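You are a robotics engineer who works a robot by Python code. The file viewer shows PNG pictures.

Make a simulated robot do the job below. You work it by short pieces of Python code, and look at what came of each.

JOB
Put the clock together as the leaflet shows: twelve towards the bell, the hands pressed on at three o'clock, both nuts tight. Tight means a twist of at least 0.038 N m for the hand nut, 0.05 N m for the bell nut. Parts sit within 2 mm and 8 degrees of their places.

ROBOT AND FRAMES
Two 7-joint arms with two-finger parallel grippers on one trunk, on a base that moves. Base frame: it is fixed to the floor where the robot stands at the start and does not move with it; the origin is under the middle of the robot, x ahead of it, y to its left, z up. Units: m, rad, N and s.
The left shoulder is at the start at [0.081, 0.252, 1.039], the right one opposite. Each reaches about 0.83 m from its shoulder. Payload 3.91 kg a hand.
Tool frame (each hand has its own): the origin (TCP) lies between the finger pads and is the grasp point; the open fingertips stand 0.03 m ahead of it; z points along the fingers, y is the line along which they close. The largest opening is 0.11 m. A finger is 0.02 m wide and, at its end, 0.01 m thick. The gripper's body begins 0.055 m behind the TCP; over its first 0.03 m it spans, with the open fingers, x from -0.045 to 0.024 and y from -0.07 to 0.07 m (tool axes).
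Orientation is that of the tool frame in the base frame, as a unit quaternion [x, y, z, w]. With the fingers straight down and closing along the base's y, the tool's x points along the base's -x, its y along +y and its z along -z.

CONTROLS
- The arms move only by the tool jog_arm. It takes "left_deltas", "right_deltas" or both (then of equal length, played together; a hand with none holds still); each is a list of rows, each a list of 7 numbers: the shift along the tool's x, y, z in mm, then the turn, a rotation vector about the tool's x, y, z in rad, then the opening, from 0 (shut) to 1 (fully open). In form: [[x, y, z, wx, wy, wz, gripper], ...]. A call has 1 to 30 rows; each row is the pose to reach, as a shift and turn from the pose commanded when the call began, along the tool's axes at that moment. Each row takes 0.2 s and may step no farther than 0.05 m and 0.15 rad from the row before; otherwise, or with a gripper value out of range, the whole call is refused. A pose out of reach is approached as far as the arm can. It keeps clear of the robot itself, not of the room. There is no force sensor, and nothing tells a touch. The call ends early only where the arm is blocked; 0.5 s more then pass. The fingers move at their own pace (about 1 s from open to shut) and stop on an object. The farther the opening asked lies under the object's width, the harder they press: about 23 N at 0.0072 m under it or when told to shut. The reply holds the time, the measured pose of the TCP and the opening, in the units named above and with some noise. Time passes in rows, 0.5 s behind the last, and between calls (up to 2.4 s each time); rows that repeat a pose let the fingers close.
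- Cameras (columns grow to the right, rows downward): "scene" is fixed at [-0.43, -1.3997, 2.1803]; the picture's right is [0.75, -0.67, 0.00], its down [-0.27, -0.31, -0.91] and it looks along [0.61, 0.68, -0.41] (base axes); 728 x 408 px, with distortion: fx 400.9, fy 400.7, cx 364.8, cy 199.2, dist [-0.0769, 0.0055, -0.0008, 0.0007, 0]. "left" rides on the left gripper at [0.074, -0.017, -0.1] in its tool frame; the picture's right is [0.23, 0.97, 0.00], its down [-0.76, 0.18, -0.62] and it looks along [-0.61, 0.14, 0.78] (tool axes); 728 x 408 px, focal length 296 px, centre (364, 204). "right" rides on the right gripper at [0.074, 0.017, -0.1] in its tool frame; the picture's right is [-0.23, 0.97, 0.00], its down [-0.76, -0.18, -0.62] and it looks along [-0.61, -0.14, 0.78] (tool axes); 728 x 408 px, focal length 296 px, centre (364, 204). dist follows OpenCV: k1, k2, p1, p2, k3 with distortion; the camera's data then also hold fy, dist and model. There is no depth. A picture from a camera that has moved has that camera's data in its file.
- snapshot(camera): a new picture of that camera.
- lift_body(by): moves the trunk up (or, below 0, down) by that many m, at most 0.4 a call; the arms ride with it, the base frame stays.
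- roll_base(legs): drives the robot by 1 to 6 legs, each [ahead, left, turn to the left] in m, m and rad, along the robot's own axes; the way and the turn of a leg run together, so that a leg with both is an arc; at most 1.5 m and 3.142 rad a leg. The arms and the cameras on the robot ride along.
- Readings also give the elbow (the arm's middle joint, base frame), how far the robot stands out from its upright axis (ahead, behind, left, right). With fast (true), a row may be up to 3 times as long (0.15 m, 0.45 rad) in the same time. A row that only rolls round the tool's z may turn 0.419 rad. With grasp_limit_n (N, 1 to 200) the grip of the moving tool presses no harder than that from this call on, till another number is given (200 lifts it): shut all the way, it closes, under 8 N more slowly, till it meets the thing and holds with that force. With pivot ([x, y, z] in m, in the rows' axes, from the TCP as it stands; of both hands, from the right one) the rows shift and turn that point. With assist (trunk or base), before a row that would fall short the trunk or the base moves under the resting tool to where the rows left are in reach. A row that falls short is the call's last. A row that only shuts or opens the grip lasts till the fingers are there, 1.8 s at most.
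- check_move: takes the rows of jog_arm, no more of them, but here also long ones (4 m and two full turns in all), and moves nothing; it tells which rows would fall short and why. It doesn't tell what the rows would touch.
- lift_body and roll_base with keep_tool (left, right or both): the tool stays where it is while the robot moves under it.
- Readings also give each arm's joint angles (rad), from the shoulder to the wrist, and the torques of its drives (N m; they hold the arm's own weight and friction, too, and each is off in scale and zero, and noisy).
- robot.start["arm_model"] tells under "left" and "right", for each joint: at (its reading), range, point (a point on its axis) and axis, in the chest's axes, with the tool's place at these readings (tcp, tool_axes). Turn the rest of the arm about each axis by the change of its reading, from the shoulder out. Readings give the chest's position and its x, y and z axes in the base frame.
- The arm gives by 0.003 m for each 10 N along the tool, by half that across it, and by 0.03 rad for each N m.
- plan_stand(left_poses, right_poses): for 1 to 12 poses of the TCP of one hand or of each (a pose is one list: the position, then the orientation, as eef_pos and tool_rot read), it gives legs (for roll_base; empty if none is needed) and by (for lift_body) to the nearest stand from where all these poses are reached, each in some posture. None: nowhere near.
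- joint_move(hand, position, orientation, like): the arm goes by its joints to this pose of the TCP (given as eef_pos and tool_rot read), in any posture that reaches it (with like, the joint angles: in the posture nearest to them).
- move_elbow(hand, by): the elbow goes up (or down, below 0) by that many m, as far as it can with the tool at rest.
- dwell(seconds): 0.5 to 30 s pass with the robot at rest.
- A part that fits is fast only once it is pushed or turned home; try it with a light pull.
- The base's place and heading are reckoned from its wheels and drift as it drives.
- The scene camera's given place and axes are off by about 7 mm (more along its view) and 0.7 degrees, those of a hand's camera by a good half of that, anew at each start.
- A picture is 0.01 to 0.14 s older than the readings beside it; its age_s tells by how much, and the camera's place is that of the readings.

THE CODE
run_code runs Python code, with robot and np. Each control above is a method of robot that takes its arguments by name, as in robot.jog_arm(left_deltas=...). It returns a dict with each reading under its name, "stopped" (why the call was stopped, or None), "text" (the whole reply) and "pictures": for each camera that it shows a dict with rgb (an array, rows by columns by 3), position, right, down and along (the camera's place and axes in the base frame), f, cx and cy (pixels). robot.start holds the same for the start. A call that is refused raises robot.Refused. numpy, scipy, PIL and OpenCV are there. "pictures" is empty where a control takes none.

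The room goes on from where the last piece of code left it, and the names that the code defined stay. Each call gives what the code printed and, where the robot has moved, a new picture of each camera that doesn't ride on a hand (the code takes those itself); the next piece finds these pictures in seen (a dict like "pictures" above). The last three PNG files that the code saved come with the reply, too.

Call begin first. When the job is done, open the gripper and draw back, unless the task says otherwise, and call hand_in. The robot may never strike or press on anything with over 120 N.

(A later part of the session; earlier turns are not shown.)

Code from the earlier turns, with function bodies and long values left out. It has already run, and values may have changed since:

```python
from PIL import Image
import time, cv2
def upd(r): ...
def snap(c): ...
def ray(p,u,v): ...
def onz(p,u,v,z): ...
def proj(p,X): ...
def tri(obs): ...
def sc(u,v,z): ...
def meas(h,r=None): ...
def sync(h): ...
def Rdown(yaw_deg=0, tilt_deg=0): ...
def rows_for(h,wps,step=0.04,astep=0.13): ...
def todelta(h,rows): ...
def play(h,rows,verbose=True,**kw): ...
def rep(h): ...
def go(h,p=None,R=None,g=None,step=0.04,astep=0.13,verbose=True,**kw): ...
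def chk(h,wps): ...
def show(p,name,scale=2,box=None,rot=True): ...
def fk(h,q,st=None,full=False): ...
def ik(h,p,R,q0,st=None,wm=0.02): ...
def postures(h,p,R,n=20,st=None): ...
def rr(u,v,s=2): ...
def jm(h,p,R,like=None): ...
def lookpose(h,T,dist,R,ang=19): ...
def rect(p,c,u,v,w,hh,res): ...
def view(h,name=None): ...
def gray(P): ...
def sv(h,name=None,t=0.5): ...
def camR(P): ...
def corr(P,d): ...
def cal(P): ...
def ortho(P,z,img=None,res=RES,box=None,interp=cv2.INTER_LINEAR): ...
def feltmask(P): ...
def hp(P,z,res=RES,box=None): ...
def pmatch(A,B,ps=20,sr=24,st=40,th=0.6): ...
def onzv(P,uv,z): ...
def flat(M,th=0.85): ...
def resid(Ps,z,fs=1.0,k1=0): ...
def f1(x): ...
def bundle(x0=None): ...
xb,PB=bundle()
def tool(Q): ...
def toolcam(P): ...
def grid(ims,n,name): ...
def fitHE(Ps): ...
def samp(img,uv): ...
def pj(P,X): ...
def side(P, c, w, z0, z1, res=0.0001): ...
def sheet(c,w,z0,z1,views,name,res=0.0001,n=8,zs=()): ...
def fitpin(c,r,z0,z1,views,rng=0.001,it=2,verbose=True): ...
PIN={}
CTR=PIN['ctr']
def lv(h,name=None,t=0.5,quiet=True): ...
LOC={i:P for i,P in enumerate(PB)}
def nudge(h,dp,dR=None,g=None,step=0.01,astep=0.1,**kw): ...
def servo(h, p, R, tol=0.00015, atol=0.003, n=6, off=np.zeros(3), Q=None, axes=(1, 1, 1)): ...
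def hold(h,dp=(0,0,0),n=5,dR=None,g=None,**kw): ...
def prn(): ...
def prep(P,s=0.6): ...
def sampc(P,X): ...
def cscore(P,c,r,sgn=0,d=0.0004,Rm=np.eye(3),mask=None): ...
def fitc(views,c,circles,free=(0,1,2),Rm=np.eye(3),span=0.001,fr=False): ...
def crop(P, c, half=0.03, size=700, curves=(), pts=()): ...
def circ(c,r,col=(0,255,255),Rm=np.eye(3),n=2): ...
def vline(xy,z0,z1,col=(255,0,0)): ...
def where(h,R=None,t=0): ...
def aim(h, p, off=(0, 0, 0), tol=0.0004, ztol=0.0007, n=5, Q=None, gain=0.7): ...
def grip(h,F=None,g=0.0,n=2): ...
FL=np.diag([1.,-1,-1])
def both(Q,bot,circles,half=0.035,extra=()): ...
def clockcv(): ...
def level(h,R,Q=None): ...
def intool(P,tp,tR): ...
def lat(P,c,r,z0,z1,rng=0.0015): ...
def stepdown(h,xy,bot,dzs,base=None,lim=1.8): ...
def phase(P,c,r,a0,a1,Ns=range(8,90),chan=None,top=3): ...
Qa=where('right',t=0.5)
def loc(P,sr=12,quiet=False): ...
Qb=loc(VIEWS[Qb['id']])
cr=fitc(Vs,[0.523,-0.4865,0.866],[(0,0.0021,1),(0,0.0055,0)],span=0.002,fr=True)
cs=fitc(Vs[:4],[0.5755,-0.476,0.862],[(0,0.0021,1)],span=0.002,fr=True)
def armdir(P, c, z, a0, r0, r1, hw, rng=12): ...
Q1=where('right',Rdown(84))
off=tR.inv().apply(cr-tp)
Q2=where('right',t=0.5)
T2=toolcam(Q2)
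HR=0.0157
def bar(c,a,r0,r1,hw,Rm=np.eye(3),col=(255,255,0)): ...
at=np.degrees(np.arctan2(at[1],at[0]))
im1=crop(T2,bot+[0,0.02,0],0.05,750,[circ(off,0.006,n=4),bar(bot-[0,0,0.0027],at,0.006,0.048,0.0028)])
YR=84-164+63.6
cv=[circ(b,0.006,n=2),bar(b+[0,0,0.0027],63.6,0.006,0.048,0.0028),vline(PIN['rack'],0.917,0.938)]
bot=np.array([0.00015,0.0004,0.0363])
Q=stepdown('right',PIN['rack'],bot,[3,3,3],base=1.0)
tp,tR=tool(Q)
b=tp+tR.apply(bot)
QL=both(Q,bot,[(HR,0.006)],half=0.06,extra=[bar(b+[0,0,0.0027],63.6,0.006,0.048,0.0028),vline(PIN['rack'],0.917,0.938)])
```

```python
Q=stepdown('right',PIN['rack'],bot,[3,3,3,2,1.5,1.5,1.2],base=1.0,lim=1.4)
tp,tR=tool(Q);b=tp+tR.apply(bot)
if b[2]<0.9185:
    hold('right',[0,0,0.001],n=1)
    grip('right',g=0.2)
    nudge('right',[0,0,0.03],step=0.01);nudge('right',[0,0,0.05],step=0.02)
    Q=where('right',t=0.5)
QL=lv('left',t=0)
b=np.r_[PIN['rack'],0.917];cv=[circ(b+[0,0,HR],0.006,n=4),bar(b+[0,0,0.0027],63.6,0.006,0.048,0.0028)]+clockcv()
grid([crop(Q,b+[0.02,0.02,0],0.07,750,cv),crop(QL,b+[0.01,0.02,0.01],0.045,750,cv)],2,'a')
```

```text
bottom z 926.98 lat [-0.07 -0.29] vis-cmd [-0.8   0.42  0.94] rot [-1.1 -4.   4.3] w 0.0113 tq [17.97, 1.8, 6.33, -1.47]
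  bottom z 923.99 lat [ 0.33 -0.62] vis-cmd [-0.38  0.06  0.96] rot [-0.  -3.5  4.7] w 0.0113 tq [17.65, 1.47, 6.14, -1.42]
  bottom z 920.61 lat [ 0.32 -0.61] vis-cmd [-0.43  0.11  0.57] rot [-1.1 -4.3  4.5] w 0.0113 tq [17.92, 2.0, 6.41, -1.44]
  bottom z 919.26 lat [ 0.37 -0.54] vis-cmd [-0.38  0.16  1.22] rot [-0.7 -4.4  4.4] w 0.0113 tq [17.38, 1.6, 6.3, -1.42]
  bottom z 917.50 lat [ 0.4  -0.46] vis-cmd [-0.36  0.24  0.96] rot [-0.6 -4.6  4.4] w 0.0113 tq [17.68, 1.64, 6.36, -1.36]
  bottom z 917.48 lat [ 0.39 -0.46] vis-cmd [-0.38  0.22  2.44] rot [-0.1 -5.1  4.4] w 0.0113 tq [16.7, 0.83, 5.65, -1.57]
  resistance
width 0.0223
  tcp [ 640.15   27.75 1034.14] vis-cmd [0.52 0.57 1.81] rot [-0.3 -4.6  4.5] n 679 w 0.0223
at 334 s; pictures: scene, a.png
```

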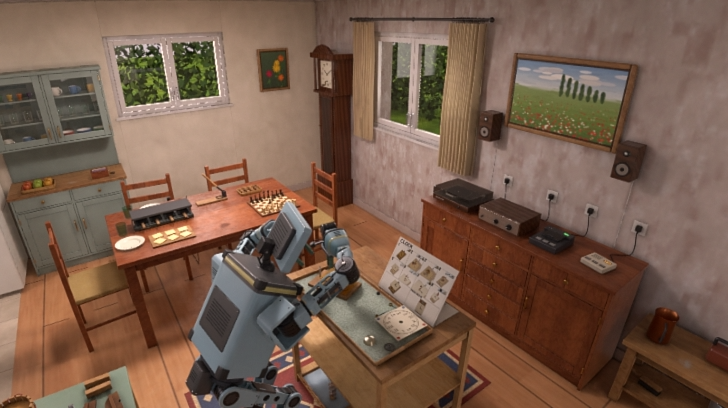

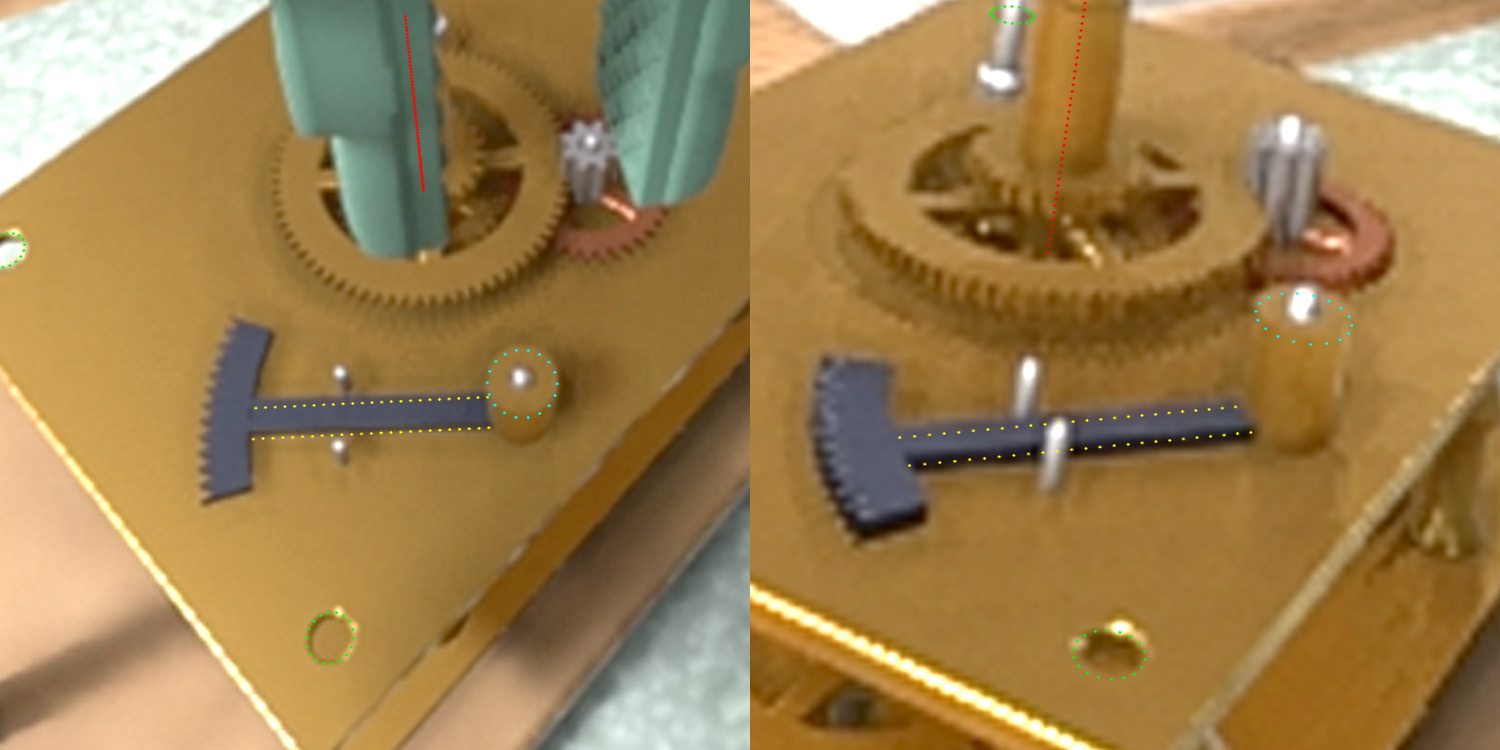

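```python
go('right',[0.60,-0.25,1.03],Rdown(10,0),verbose=False)
go('right',[cs[0],cs[1],0.96],Rdown(40,0),g=0.22,verbose=False)
go('right',[cs[0],cs[1],0.92],step=0.02,verbose=False);hold('right',n=3);Qb=where('right',Rdown(40))
cs=fitc([PB[0],PB[1],PB[2],Qa,Qb],cs,[(0,0.0018,1),(0,0.006,0)],span=0.001,fr=True)
level('right',Rdown(40),Qb)
aim('right',[cs[0],cs[1],0.897],tol=0.001,ztol=0.002)
Q=aim('right',[cs[0],cs[1],0.8808],tol=0.0007,ztol=0.0007)
grid([crop(Qb,cs,0.04,750,[circ(cs,0.006)]),crop(Q,cs,0.04,750,[circ(cs,0.006)])],2,'a')
```

```text
tcp [ 575.69 -476.37  921.48] vis-cmd [-0.93  0.46  1.48] rot [-2.   4.7 -0.4] n 112 w 0.0241
fit [ 576.56 -476.84  857.59] [1.87 6.19] 0.508
  level [ 2.  -4.7  0.4]
  aim err [  0.62  -1.23 -24.66] n 112
  aim err [-0.54  0.97  0.01] n 675
  aim err [-1.28  0.2  -0.08] n 680
  aim err [-0.53 -0.52  0.93] n 666
  aim err [ -0.53  -0.53 -15.27] n 665
  aim err [ 1.32 -0.08 -1.07] n 547
  aim err [-0.12 -0.13 -0.09] n 541
at 344 s; pictures: scene, a.png
```

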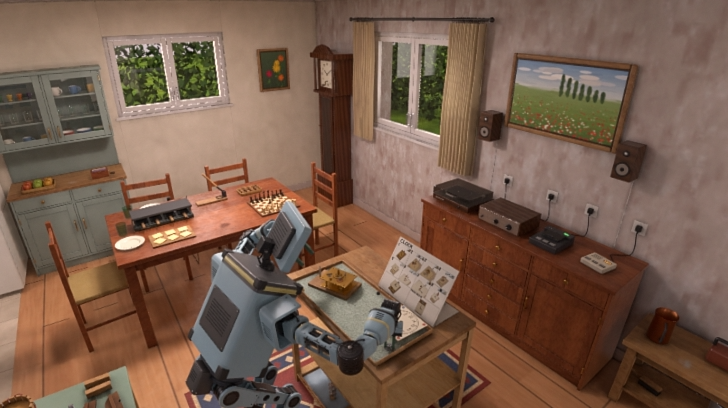

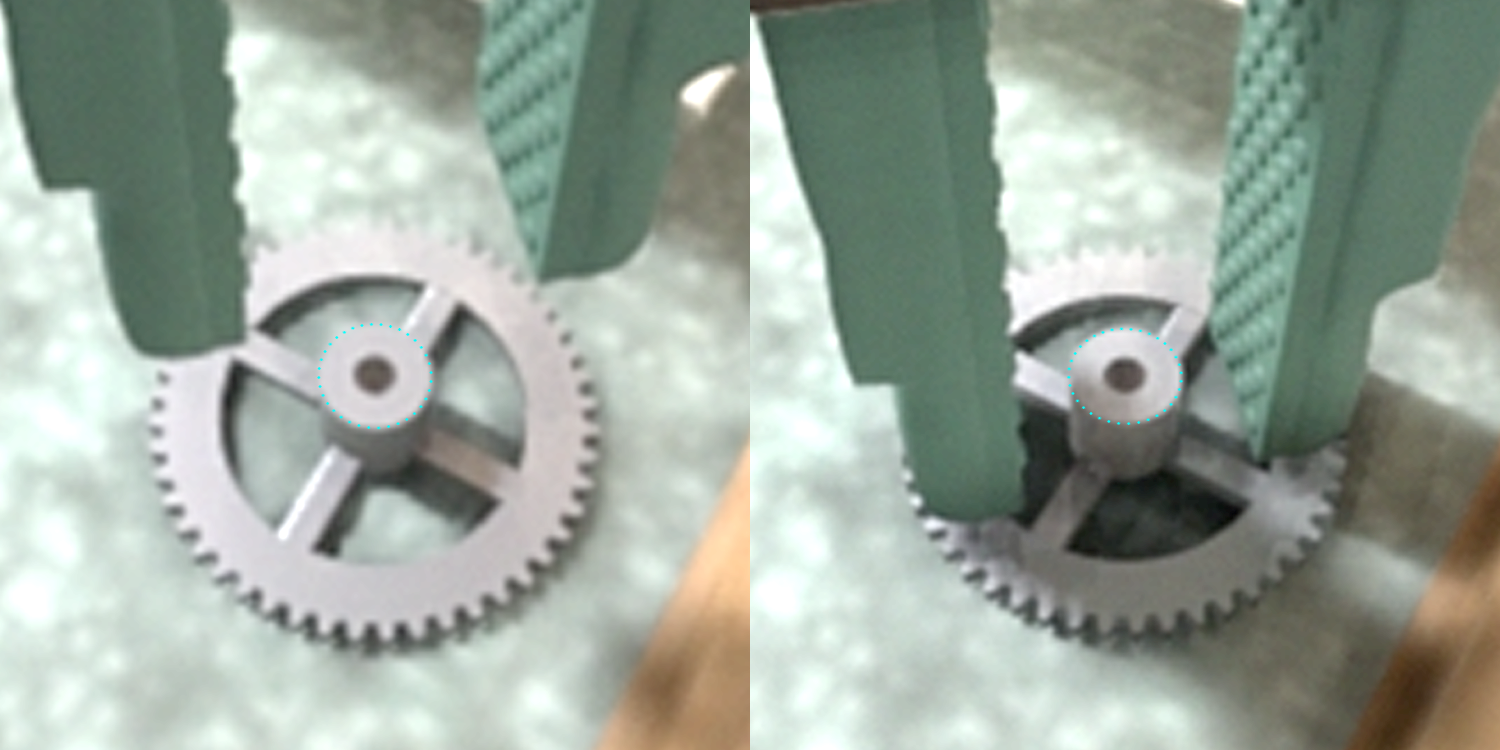

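```python
grip('right',14,n=4);hold('right',n=4)
Q1=where('right',Rdown(40));tp,tR=tool(Q1)
off=tR.inv().apply(cs-tp);print(off*1000)
nudge('right',[0,0.002,0.004],step=0.002);nudge('right',[0.0,0.003,0.02],step=0.005);nudge('right',[-0.005,0.01,0.05],step=0.02)
Q2=where('right',t=0.5);T2=toolcam(Q2)
off[1]=0.0003
o2=fitc([T2],off,[(0,0.0018,1)],free=(0,1),Rm=FL)
HS=0.0117;bot=off+[0,0,HS]
im1=crop(T2,bot,0.035,750,[circ(off,0.006,n=4),circ(bot-[0,0,0.0028],0.0247,n=1)])
go('right',[0.62,-0.3,1.02],Rdown(20,0),verbose=False)
go('right',[0.70,-0.08,1.04],Rdown(5,0),verbose=False)
go('right',[*(PIN['st']+[0.003,-0.003]),1.03],Rdown(5,0),step=0.025,verbose=False)
go('right',[*(PIN['st']+[0.002,-0.002]),1.0],step=0.01,verbose=False);hold('right',n=3)
Q=where('right',Rdown(5));QL=lv('left',t=0);tp,tR=tool(Q);b=tp+tR.apply(bot);print(b)
cv=[circ(b+[0,0,0.0028],0.0247,n=1),vline(PIN['st'],0.917,0.944)]
grid([im1,crop(QL,b+[0,0,-0.01],0.045,750,cv)],2,'a')
```

```text
width 0.0112
  tcp [ 576.74 -476.78  880.82] vis-cmd [0.38 1.04 1.55] rot [-1.9 -7.8 -0.6] n 559 w 0.0112
[ 0.2852  0.2129 23.2262]
  tcp [ 570.95 -461.26  956.96] vis-cmd [-0.4   1.56  3.68] rot [-0.6 -0.  -1.4] n 190 w 0.0111
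fit [-0.35  0.51 23.23] [1.8] 0.469
  tcp [ 722.7     3.7  1000.87] vis-cmd [-0.63  0.57  0.87] rot [ 0.6 -0.1  2.1] n 367 w 0.0111
[0.7224 0.004  0.9659]
at 358 s; pictures: scene, a.png
```

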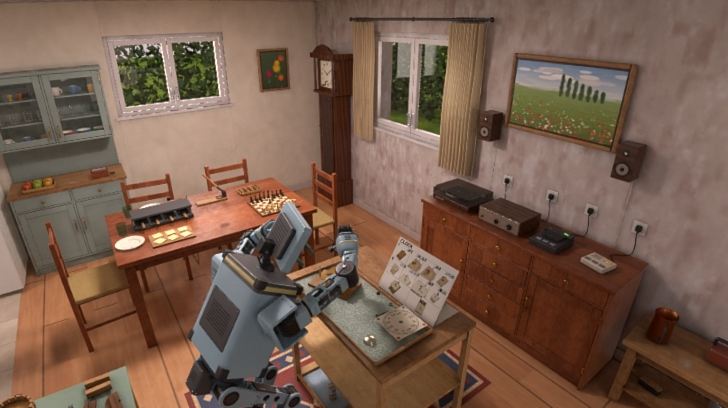

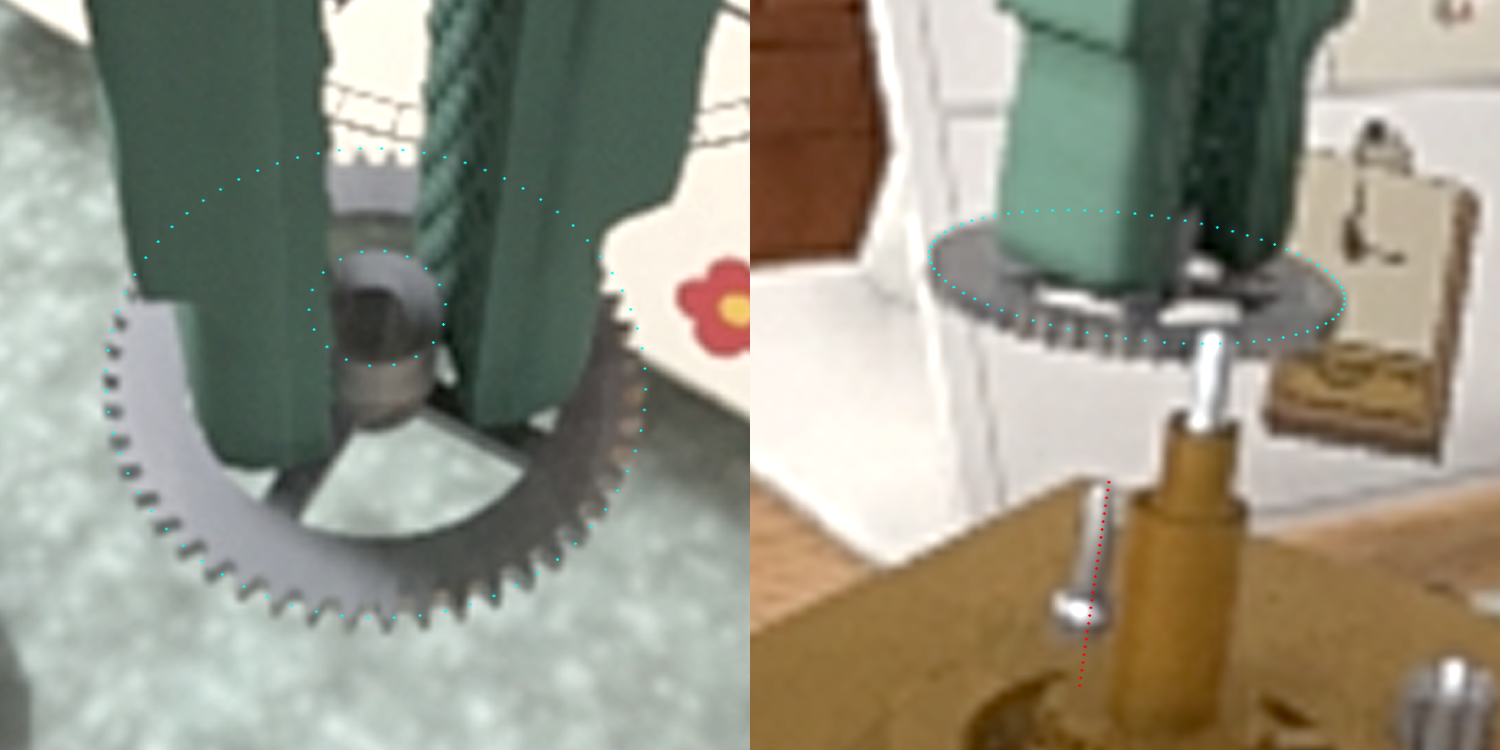

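```python
recent=[LOC[i] for i in sorted(LOC) if i>=28 and LOC[i]['ok'] and LOC[i]['h']=='right' and np.linalg.norm(tool(LOC[i])[0][:2]-CTR)<0.06 and tool(LOC[i])[0][2]>1.02 and LOC[i]['st']['right_gripper_width']>0.02]
print([P['id'] for P in recent][-6:])
sheet(PIN['st'],0.014,0.92,0.95,[PB[12],PB[14],PB[15],PB[20],PB[26]]+recent[-4:]+[Q,QL],'a',n=11)
print(fitpin(PIN['st'],0.004,0.919,0.922,[PB[i] for i in (11,12,13,14,15,16,19,20,21,22,23,26,27)]))
grid([crop(Q,np.r_[PIN['st'],0.93],0.08,900,clockcv()+[vline(PIN['st'],0.917,0.944)])],1,'b')
```

```text
[89, 90, 114, 161, 199, 231]
[0.7215 0.0053] [ 0.02  0.12 -0.38 -0.03 -0.11  0.07  0.02 -0.02  0.03 -0.12  0.27 -0.12]
[0.7215 0.0054]
at 358 s; pictures: a.png, b.png
```

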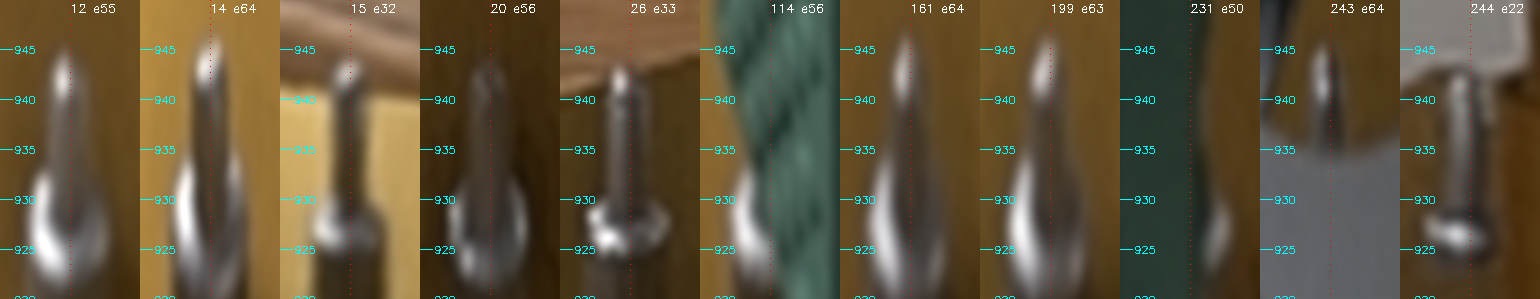

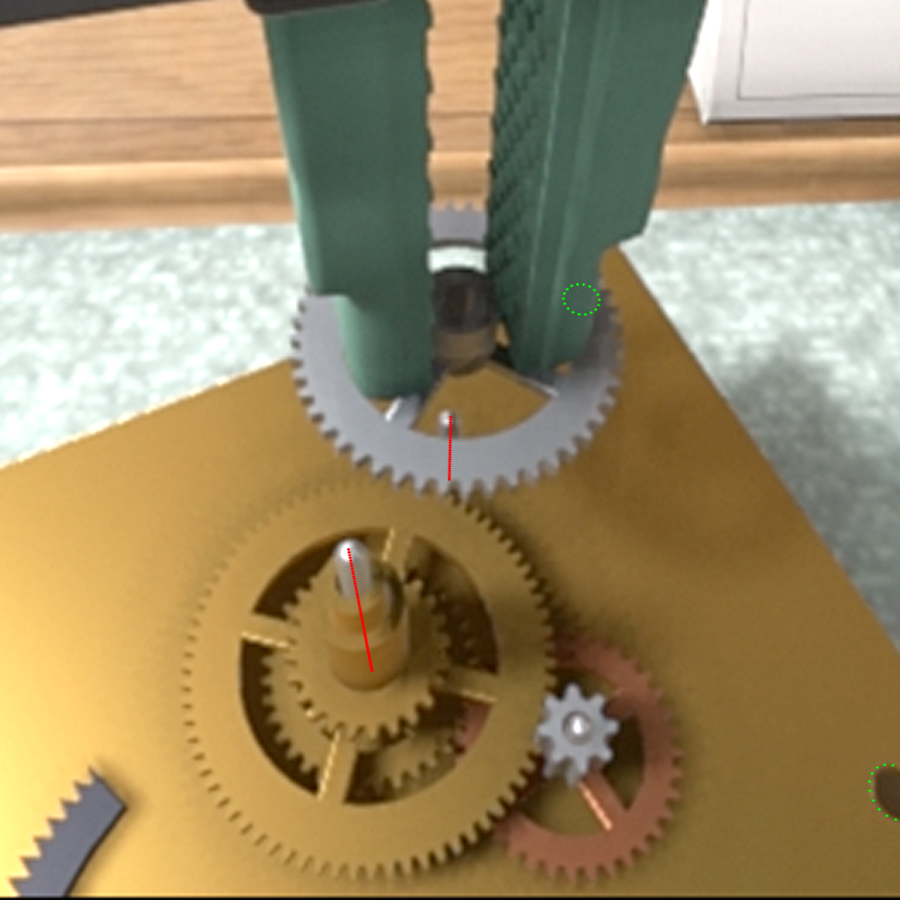

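```python
PIN['st']=np.array([0.72145,0.00525]);bot=np.array([0.0,0.0004,0.0349])
aim('right',[*PIN['st'],0.950],bot,tol=0.001,ztol=0.0015)
Q=aim('right',[*PIN['st'],0.9452],bot,tol=0.0004,ztol=0.0008,n=7)
Q=stepdown('right',PIN['st'],bot,[3,3,3,3,2,2,1.5,1.5,1.2],base=1.0,lim=1.5)
QL=both(Q,bot,[(HS,0.006),(0.0028,0.0247)],half=0.045,extra=[vline(PIN['st'],0.917,0.944)])
```

```text
aim err [ -1.22   1.13 -15.97] n 369
  aim err [ 0.02  0.99 -0.68] n 338
  aim err [ 0.    0.98 -5.49] n 340
  aim err [ 0.11 -0.63  0.82] n 325
  aim err [ 0.16 -0.66  0.67] n 320
  aim err [-0.58 -0.01 -0.49] n 324
  aim err [-0.66  0.09 -0.55] n 324
  aim err [-0.   -0.46 -0.5 ] n 327
  aim err [ 0.6   0.38 -0.42] n 334
  aim err [-0.09 -0.53  0.79] n 325
  bottom z 941.09 lat [ 0.78 -0.24] vis-cmd [0.43 0.28 0.77] rot [0.4 0.6 2.1] w 0.0111 tq [20.13, 1.64, 5.61, -0.86]
  bottom z 938.61 lat [0.17 0.25] vis-cmd [-0.2   0.77  1.29] rot [ 0.1 -0.1  1.3] w 0.0111 tq [19.53, 1.49, 5.53, -0.88]
  bottom z 935.13 lat [0.09 0.2 ] vis-cmd [-0.26  0.71  0.81] rot [0.5 0.6 2. ] w 0.0111 tq [20.12, 1.48, 5.71, -0.85]
  bottom z 932.65 lat [0.18 0.24] vis-cmd [-0.19  0.73  1.33] rot [ 0.9 -0.1  2.1] w 0.0111 tq [19.62, 1.31, 5.52, -0.9]
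  bottom z 930.38 lat [0.22 0.25] vis-cmd [-0.16  0.75  1.06] rot [ 0.6 -0.3  2.2] w 0.0111 tq [19.79, 1.54, 5.63, -0.95]
  bottom z 928.76 lat [0.25 0.28] vis-cmd [-0.13  0.77  1.44] rot [ 0.9 -0.6  2.1] w 0.0111 tq [19.47, 1.32, 5.31, -0.79]
  bottom z 928.74 lat [0.25 0.28] vis-cmd [-0.2   0.78  2.92] rot [ 0.8 -2.4  1.9] w 0.0111 tq [17.73, 1.04, 4.48, -0.64]
  resistance
at 367 s; pictures: scene, a.png
```

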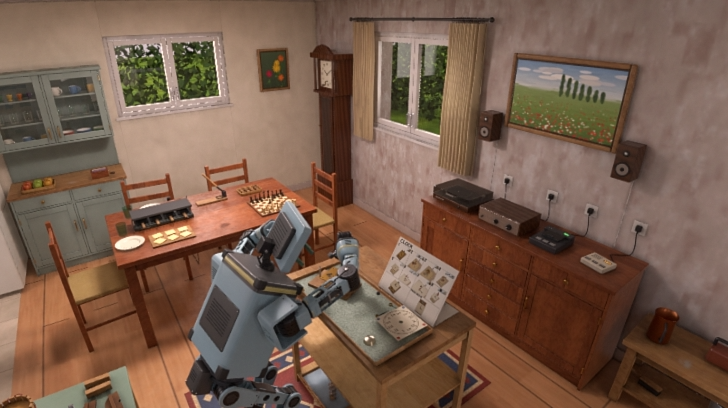

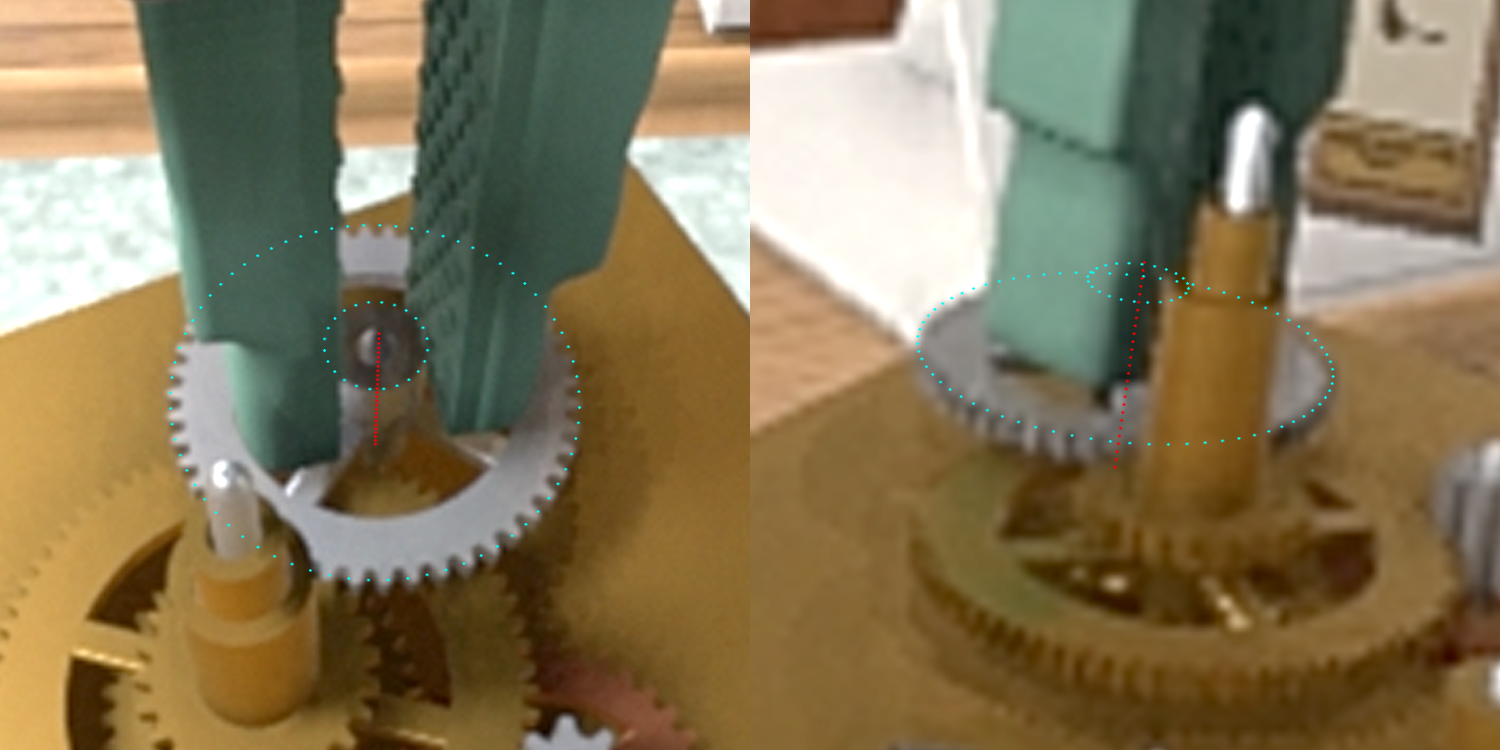

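```python
hold('right',[0,0,0.0015],n=1)
grip('right',g=0.19)
nudge('right',[0,0,0.03],step=0.01);nudge('right',[0,0,0.04],step=0.02)
go('right',[0.70,0.0,1.04],Rdown(20,0),g=0.8,verbose=False)
Q=where('right',t=0.5);QL=lv('left',t=0)
b=np.r_[CTR,0.925];cv=clockcv()
grid([crop(Q,b,0.085,750,cv),crop(QL,b+[0.0,0.0,0.01],0.06,750,cv)],2,'a')
go('right',[0.70,-0.25,1.03],Rdown(0,0),g=1.0,verbose=False)
go('right',[0.71,-0.40,1.04],Rdown(0,0),verbose=False);Qd1=where('right',t=0.5);show(Qd1,'b')
go('right',[0.66,-0.29,0.97],Rdown(-50,25),verbose=False);Qd2=where('right',t=0.5);show(Qd2,'c')
```

```text
width 0.021
  tcp [ 699.8     1.23 1041.3 ] vis-cmd [-0.2   1.23  1.3 ] rot [ 1.4 -2.9  3.7] n 283 w 0.0876
  tcp [ 709.85 -401.04 1042.46] vis-cmd [-0.15 -1.04  2.46] rot [0.5 0.7 2.2] n 195 w 0.1095
  tcp [ 659.22 -289.95  971.48] vis-cmd [-0.78  0.05  1.48] rot [ 1.2 -3.4  2.5] n 187 w 0.1095
at 378 s; pictures: scene, a.png, b.png, c.png
```

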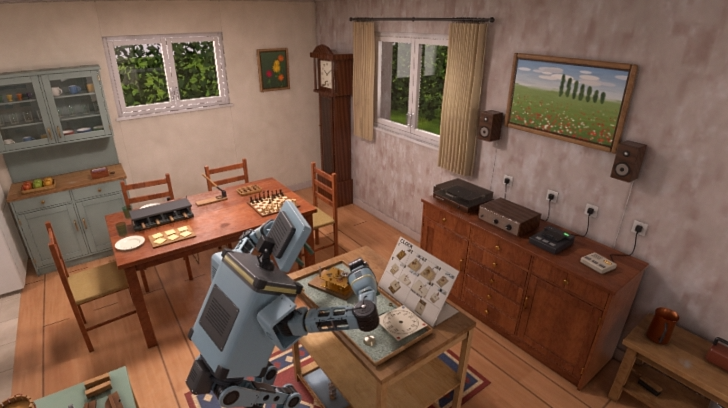

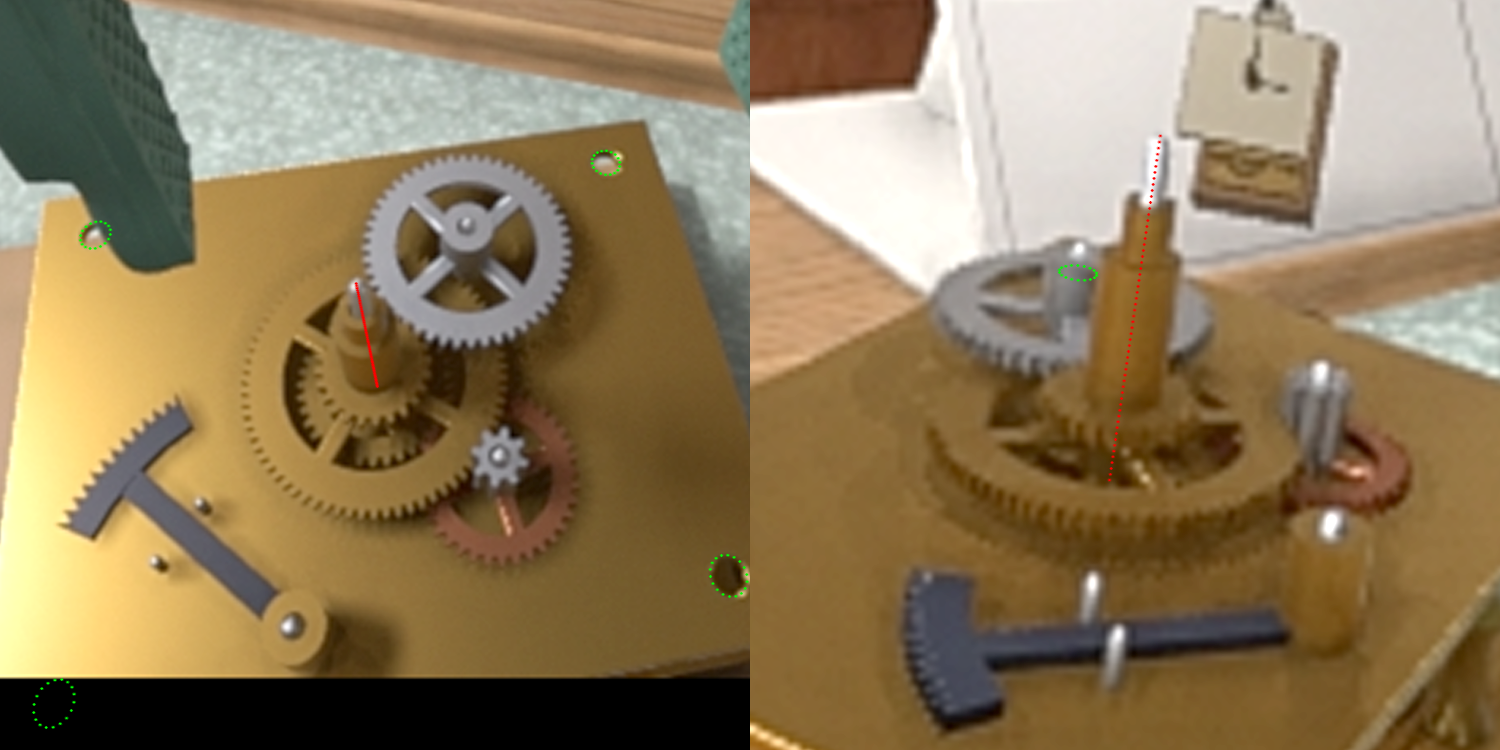

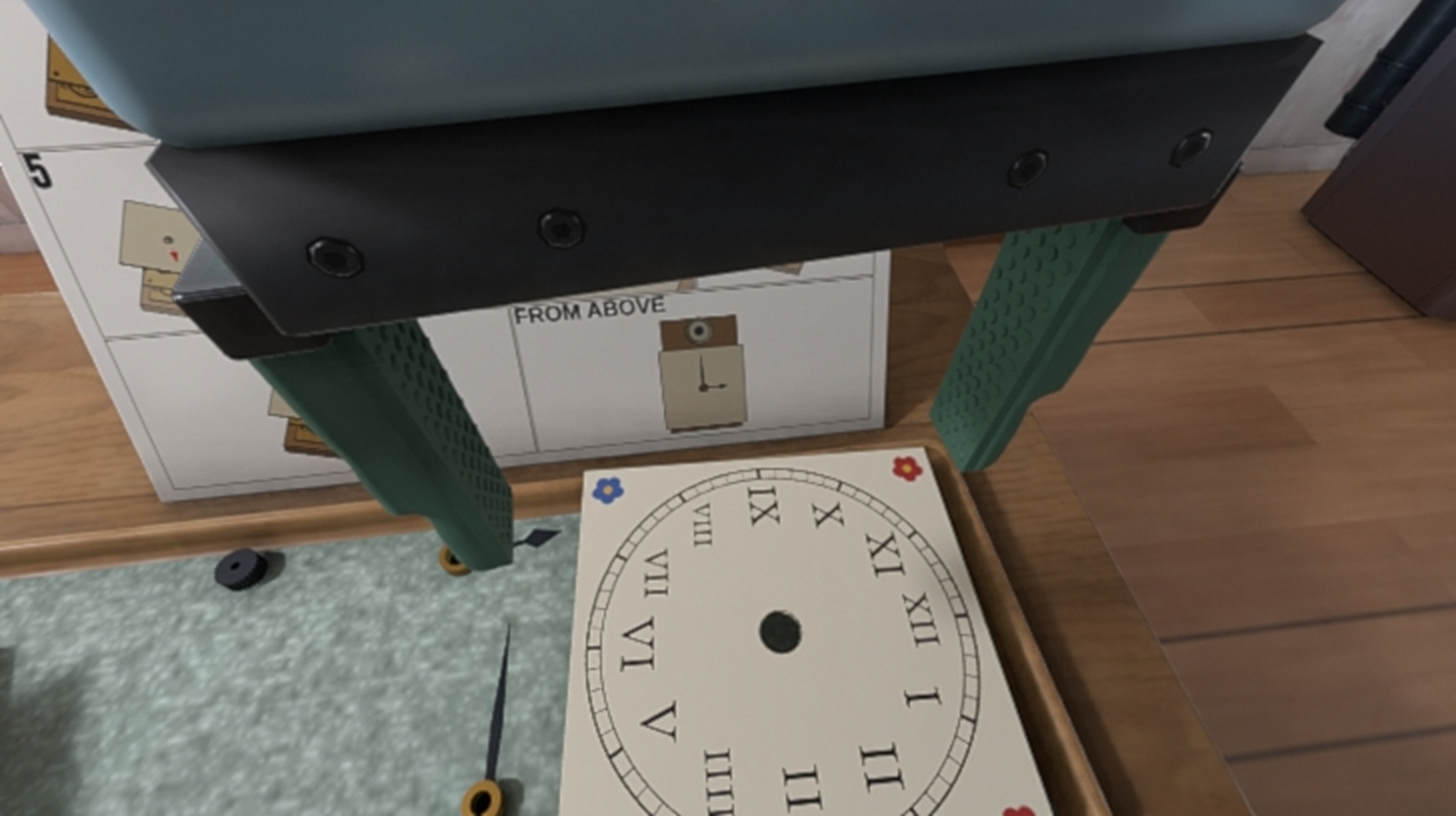

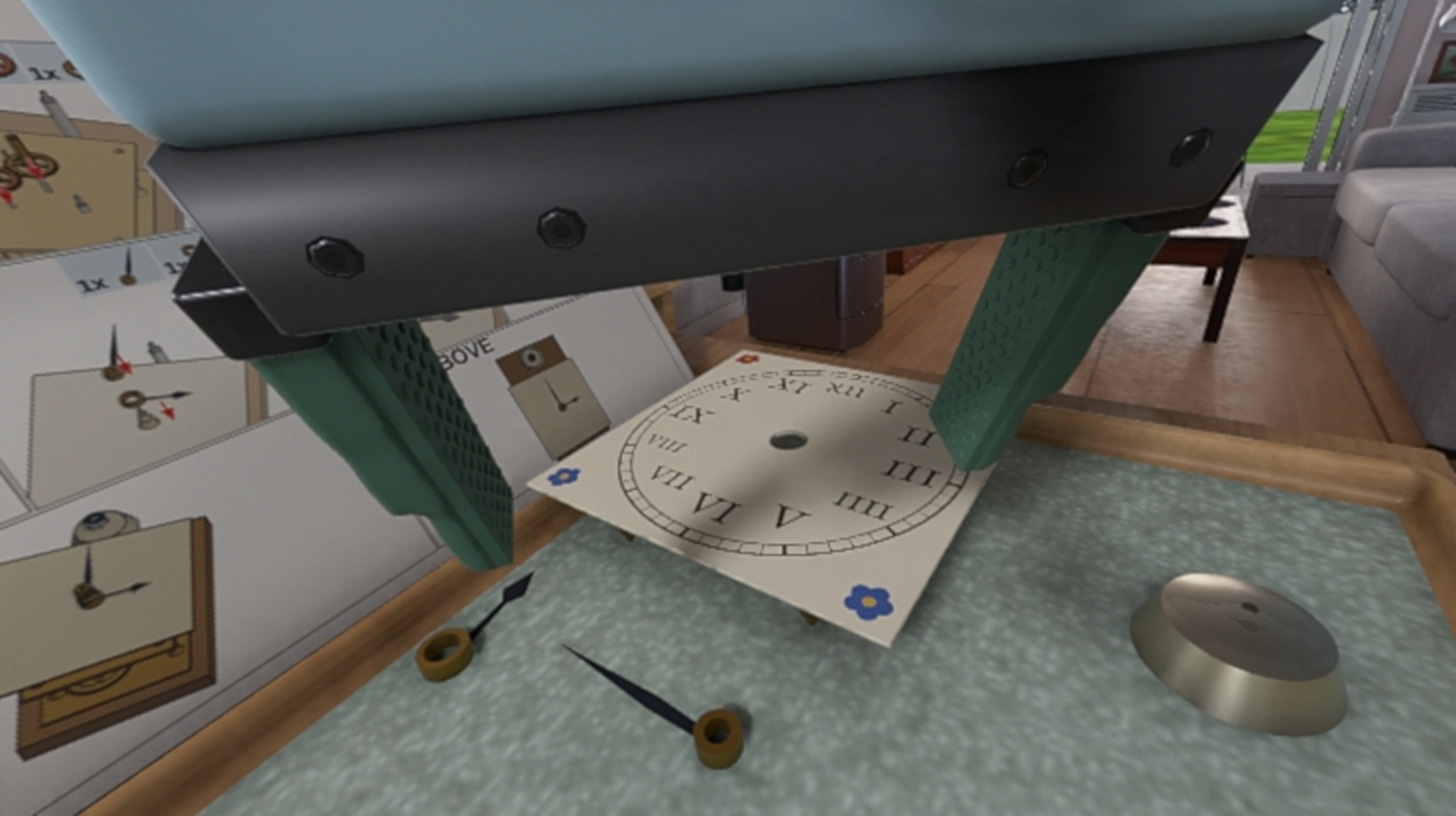

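```python
DV=[PB[10],Qd1,Qd2,PB[9],PB[3]]
box=(0.61,0.82,-0.54,-0.31)
def dn(P,z):
    o=ortho(P,z,gray(P),res=0.0005,box=(0.67,0.76,-0.46,-0.37))[0];o=o-cv2.GaussianBlur(o,(0,0),6);return o
for z in np.arange(0.872,0.892,0.001):
    a,b,c=dn(PB[10],z),dn(Qd2,z),dn(Qd1,z);print(round(z,4),round(np.corrcoef(a.ravel(),b.ravel())[0,1],3),round(np.corrcoef(c.ravel(),b.ravel())[0,1],3))
```

```text
0.872 0.03 0.04
0.873 0.004 0.004
0.874 -0.025 -0.033
0.875 -0.038 -0.039
0.876 0.001 0.017
0.877 0.146 0.175
0.878 0.406 0.438
0.879 0.733 0.752
0.88 0.834 0.849
0.881 0.55 0.581
0.882 0.227 0.251
0.883 0.07 0.071
0.884 0.036 0.026
0.885 0.045 0.032
0.886 0.03 0.013
0.887 -0.012 -0.026
0.888 -0.038 -0.043
0.889 -0.048 -0.053
0.89 -0.046 -0.052
0.891 -0.03 -0.028
0.892 -0.015 -0.004
at 378 s; pictures: none, as the robot has not moved
```

```python
ZD=0.8797
grid([ortho(P,ZD,res=0.0003,box=box,interp=cv2.INTER_CUBIC)[0] for P in (PB[10],Qd2)],2,'a')
cd=fitc([PB[10],Qd1],[0.713,-0.419,ZD],[(0,0.0078,1)],free=(0,1),span=0.003,fr=True)
low=[PB[26],PB[25],PB[24],QL]
grid([crop(P,np.array([0.715,-0.35,0.862]),0.09,750) for P in low],2,'b')
```

```text
fit [ 710.17 -421.06  879.7 ] [8.39] 0.757
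at 378 s; pictures: a.png, b.png
```

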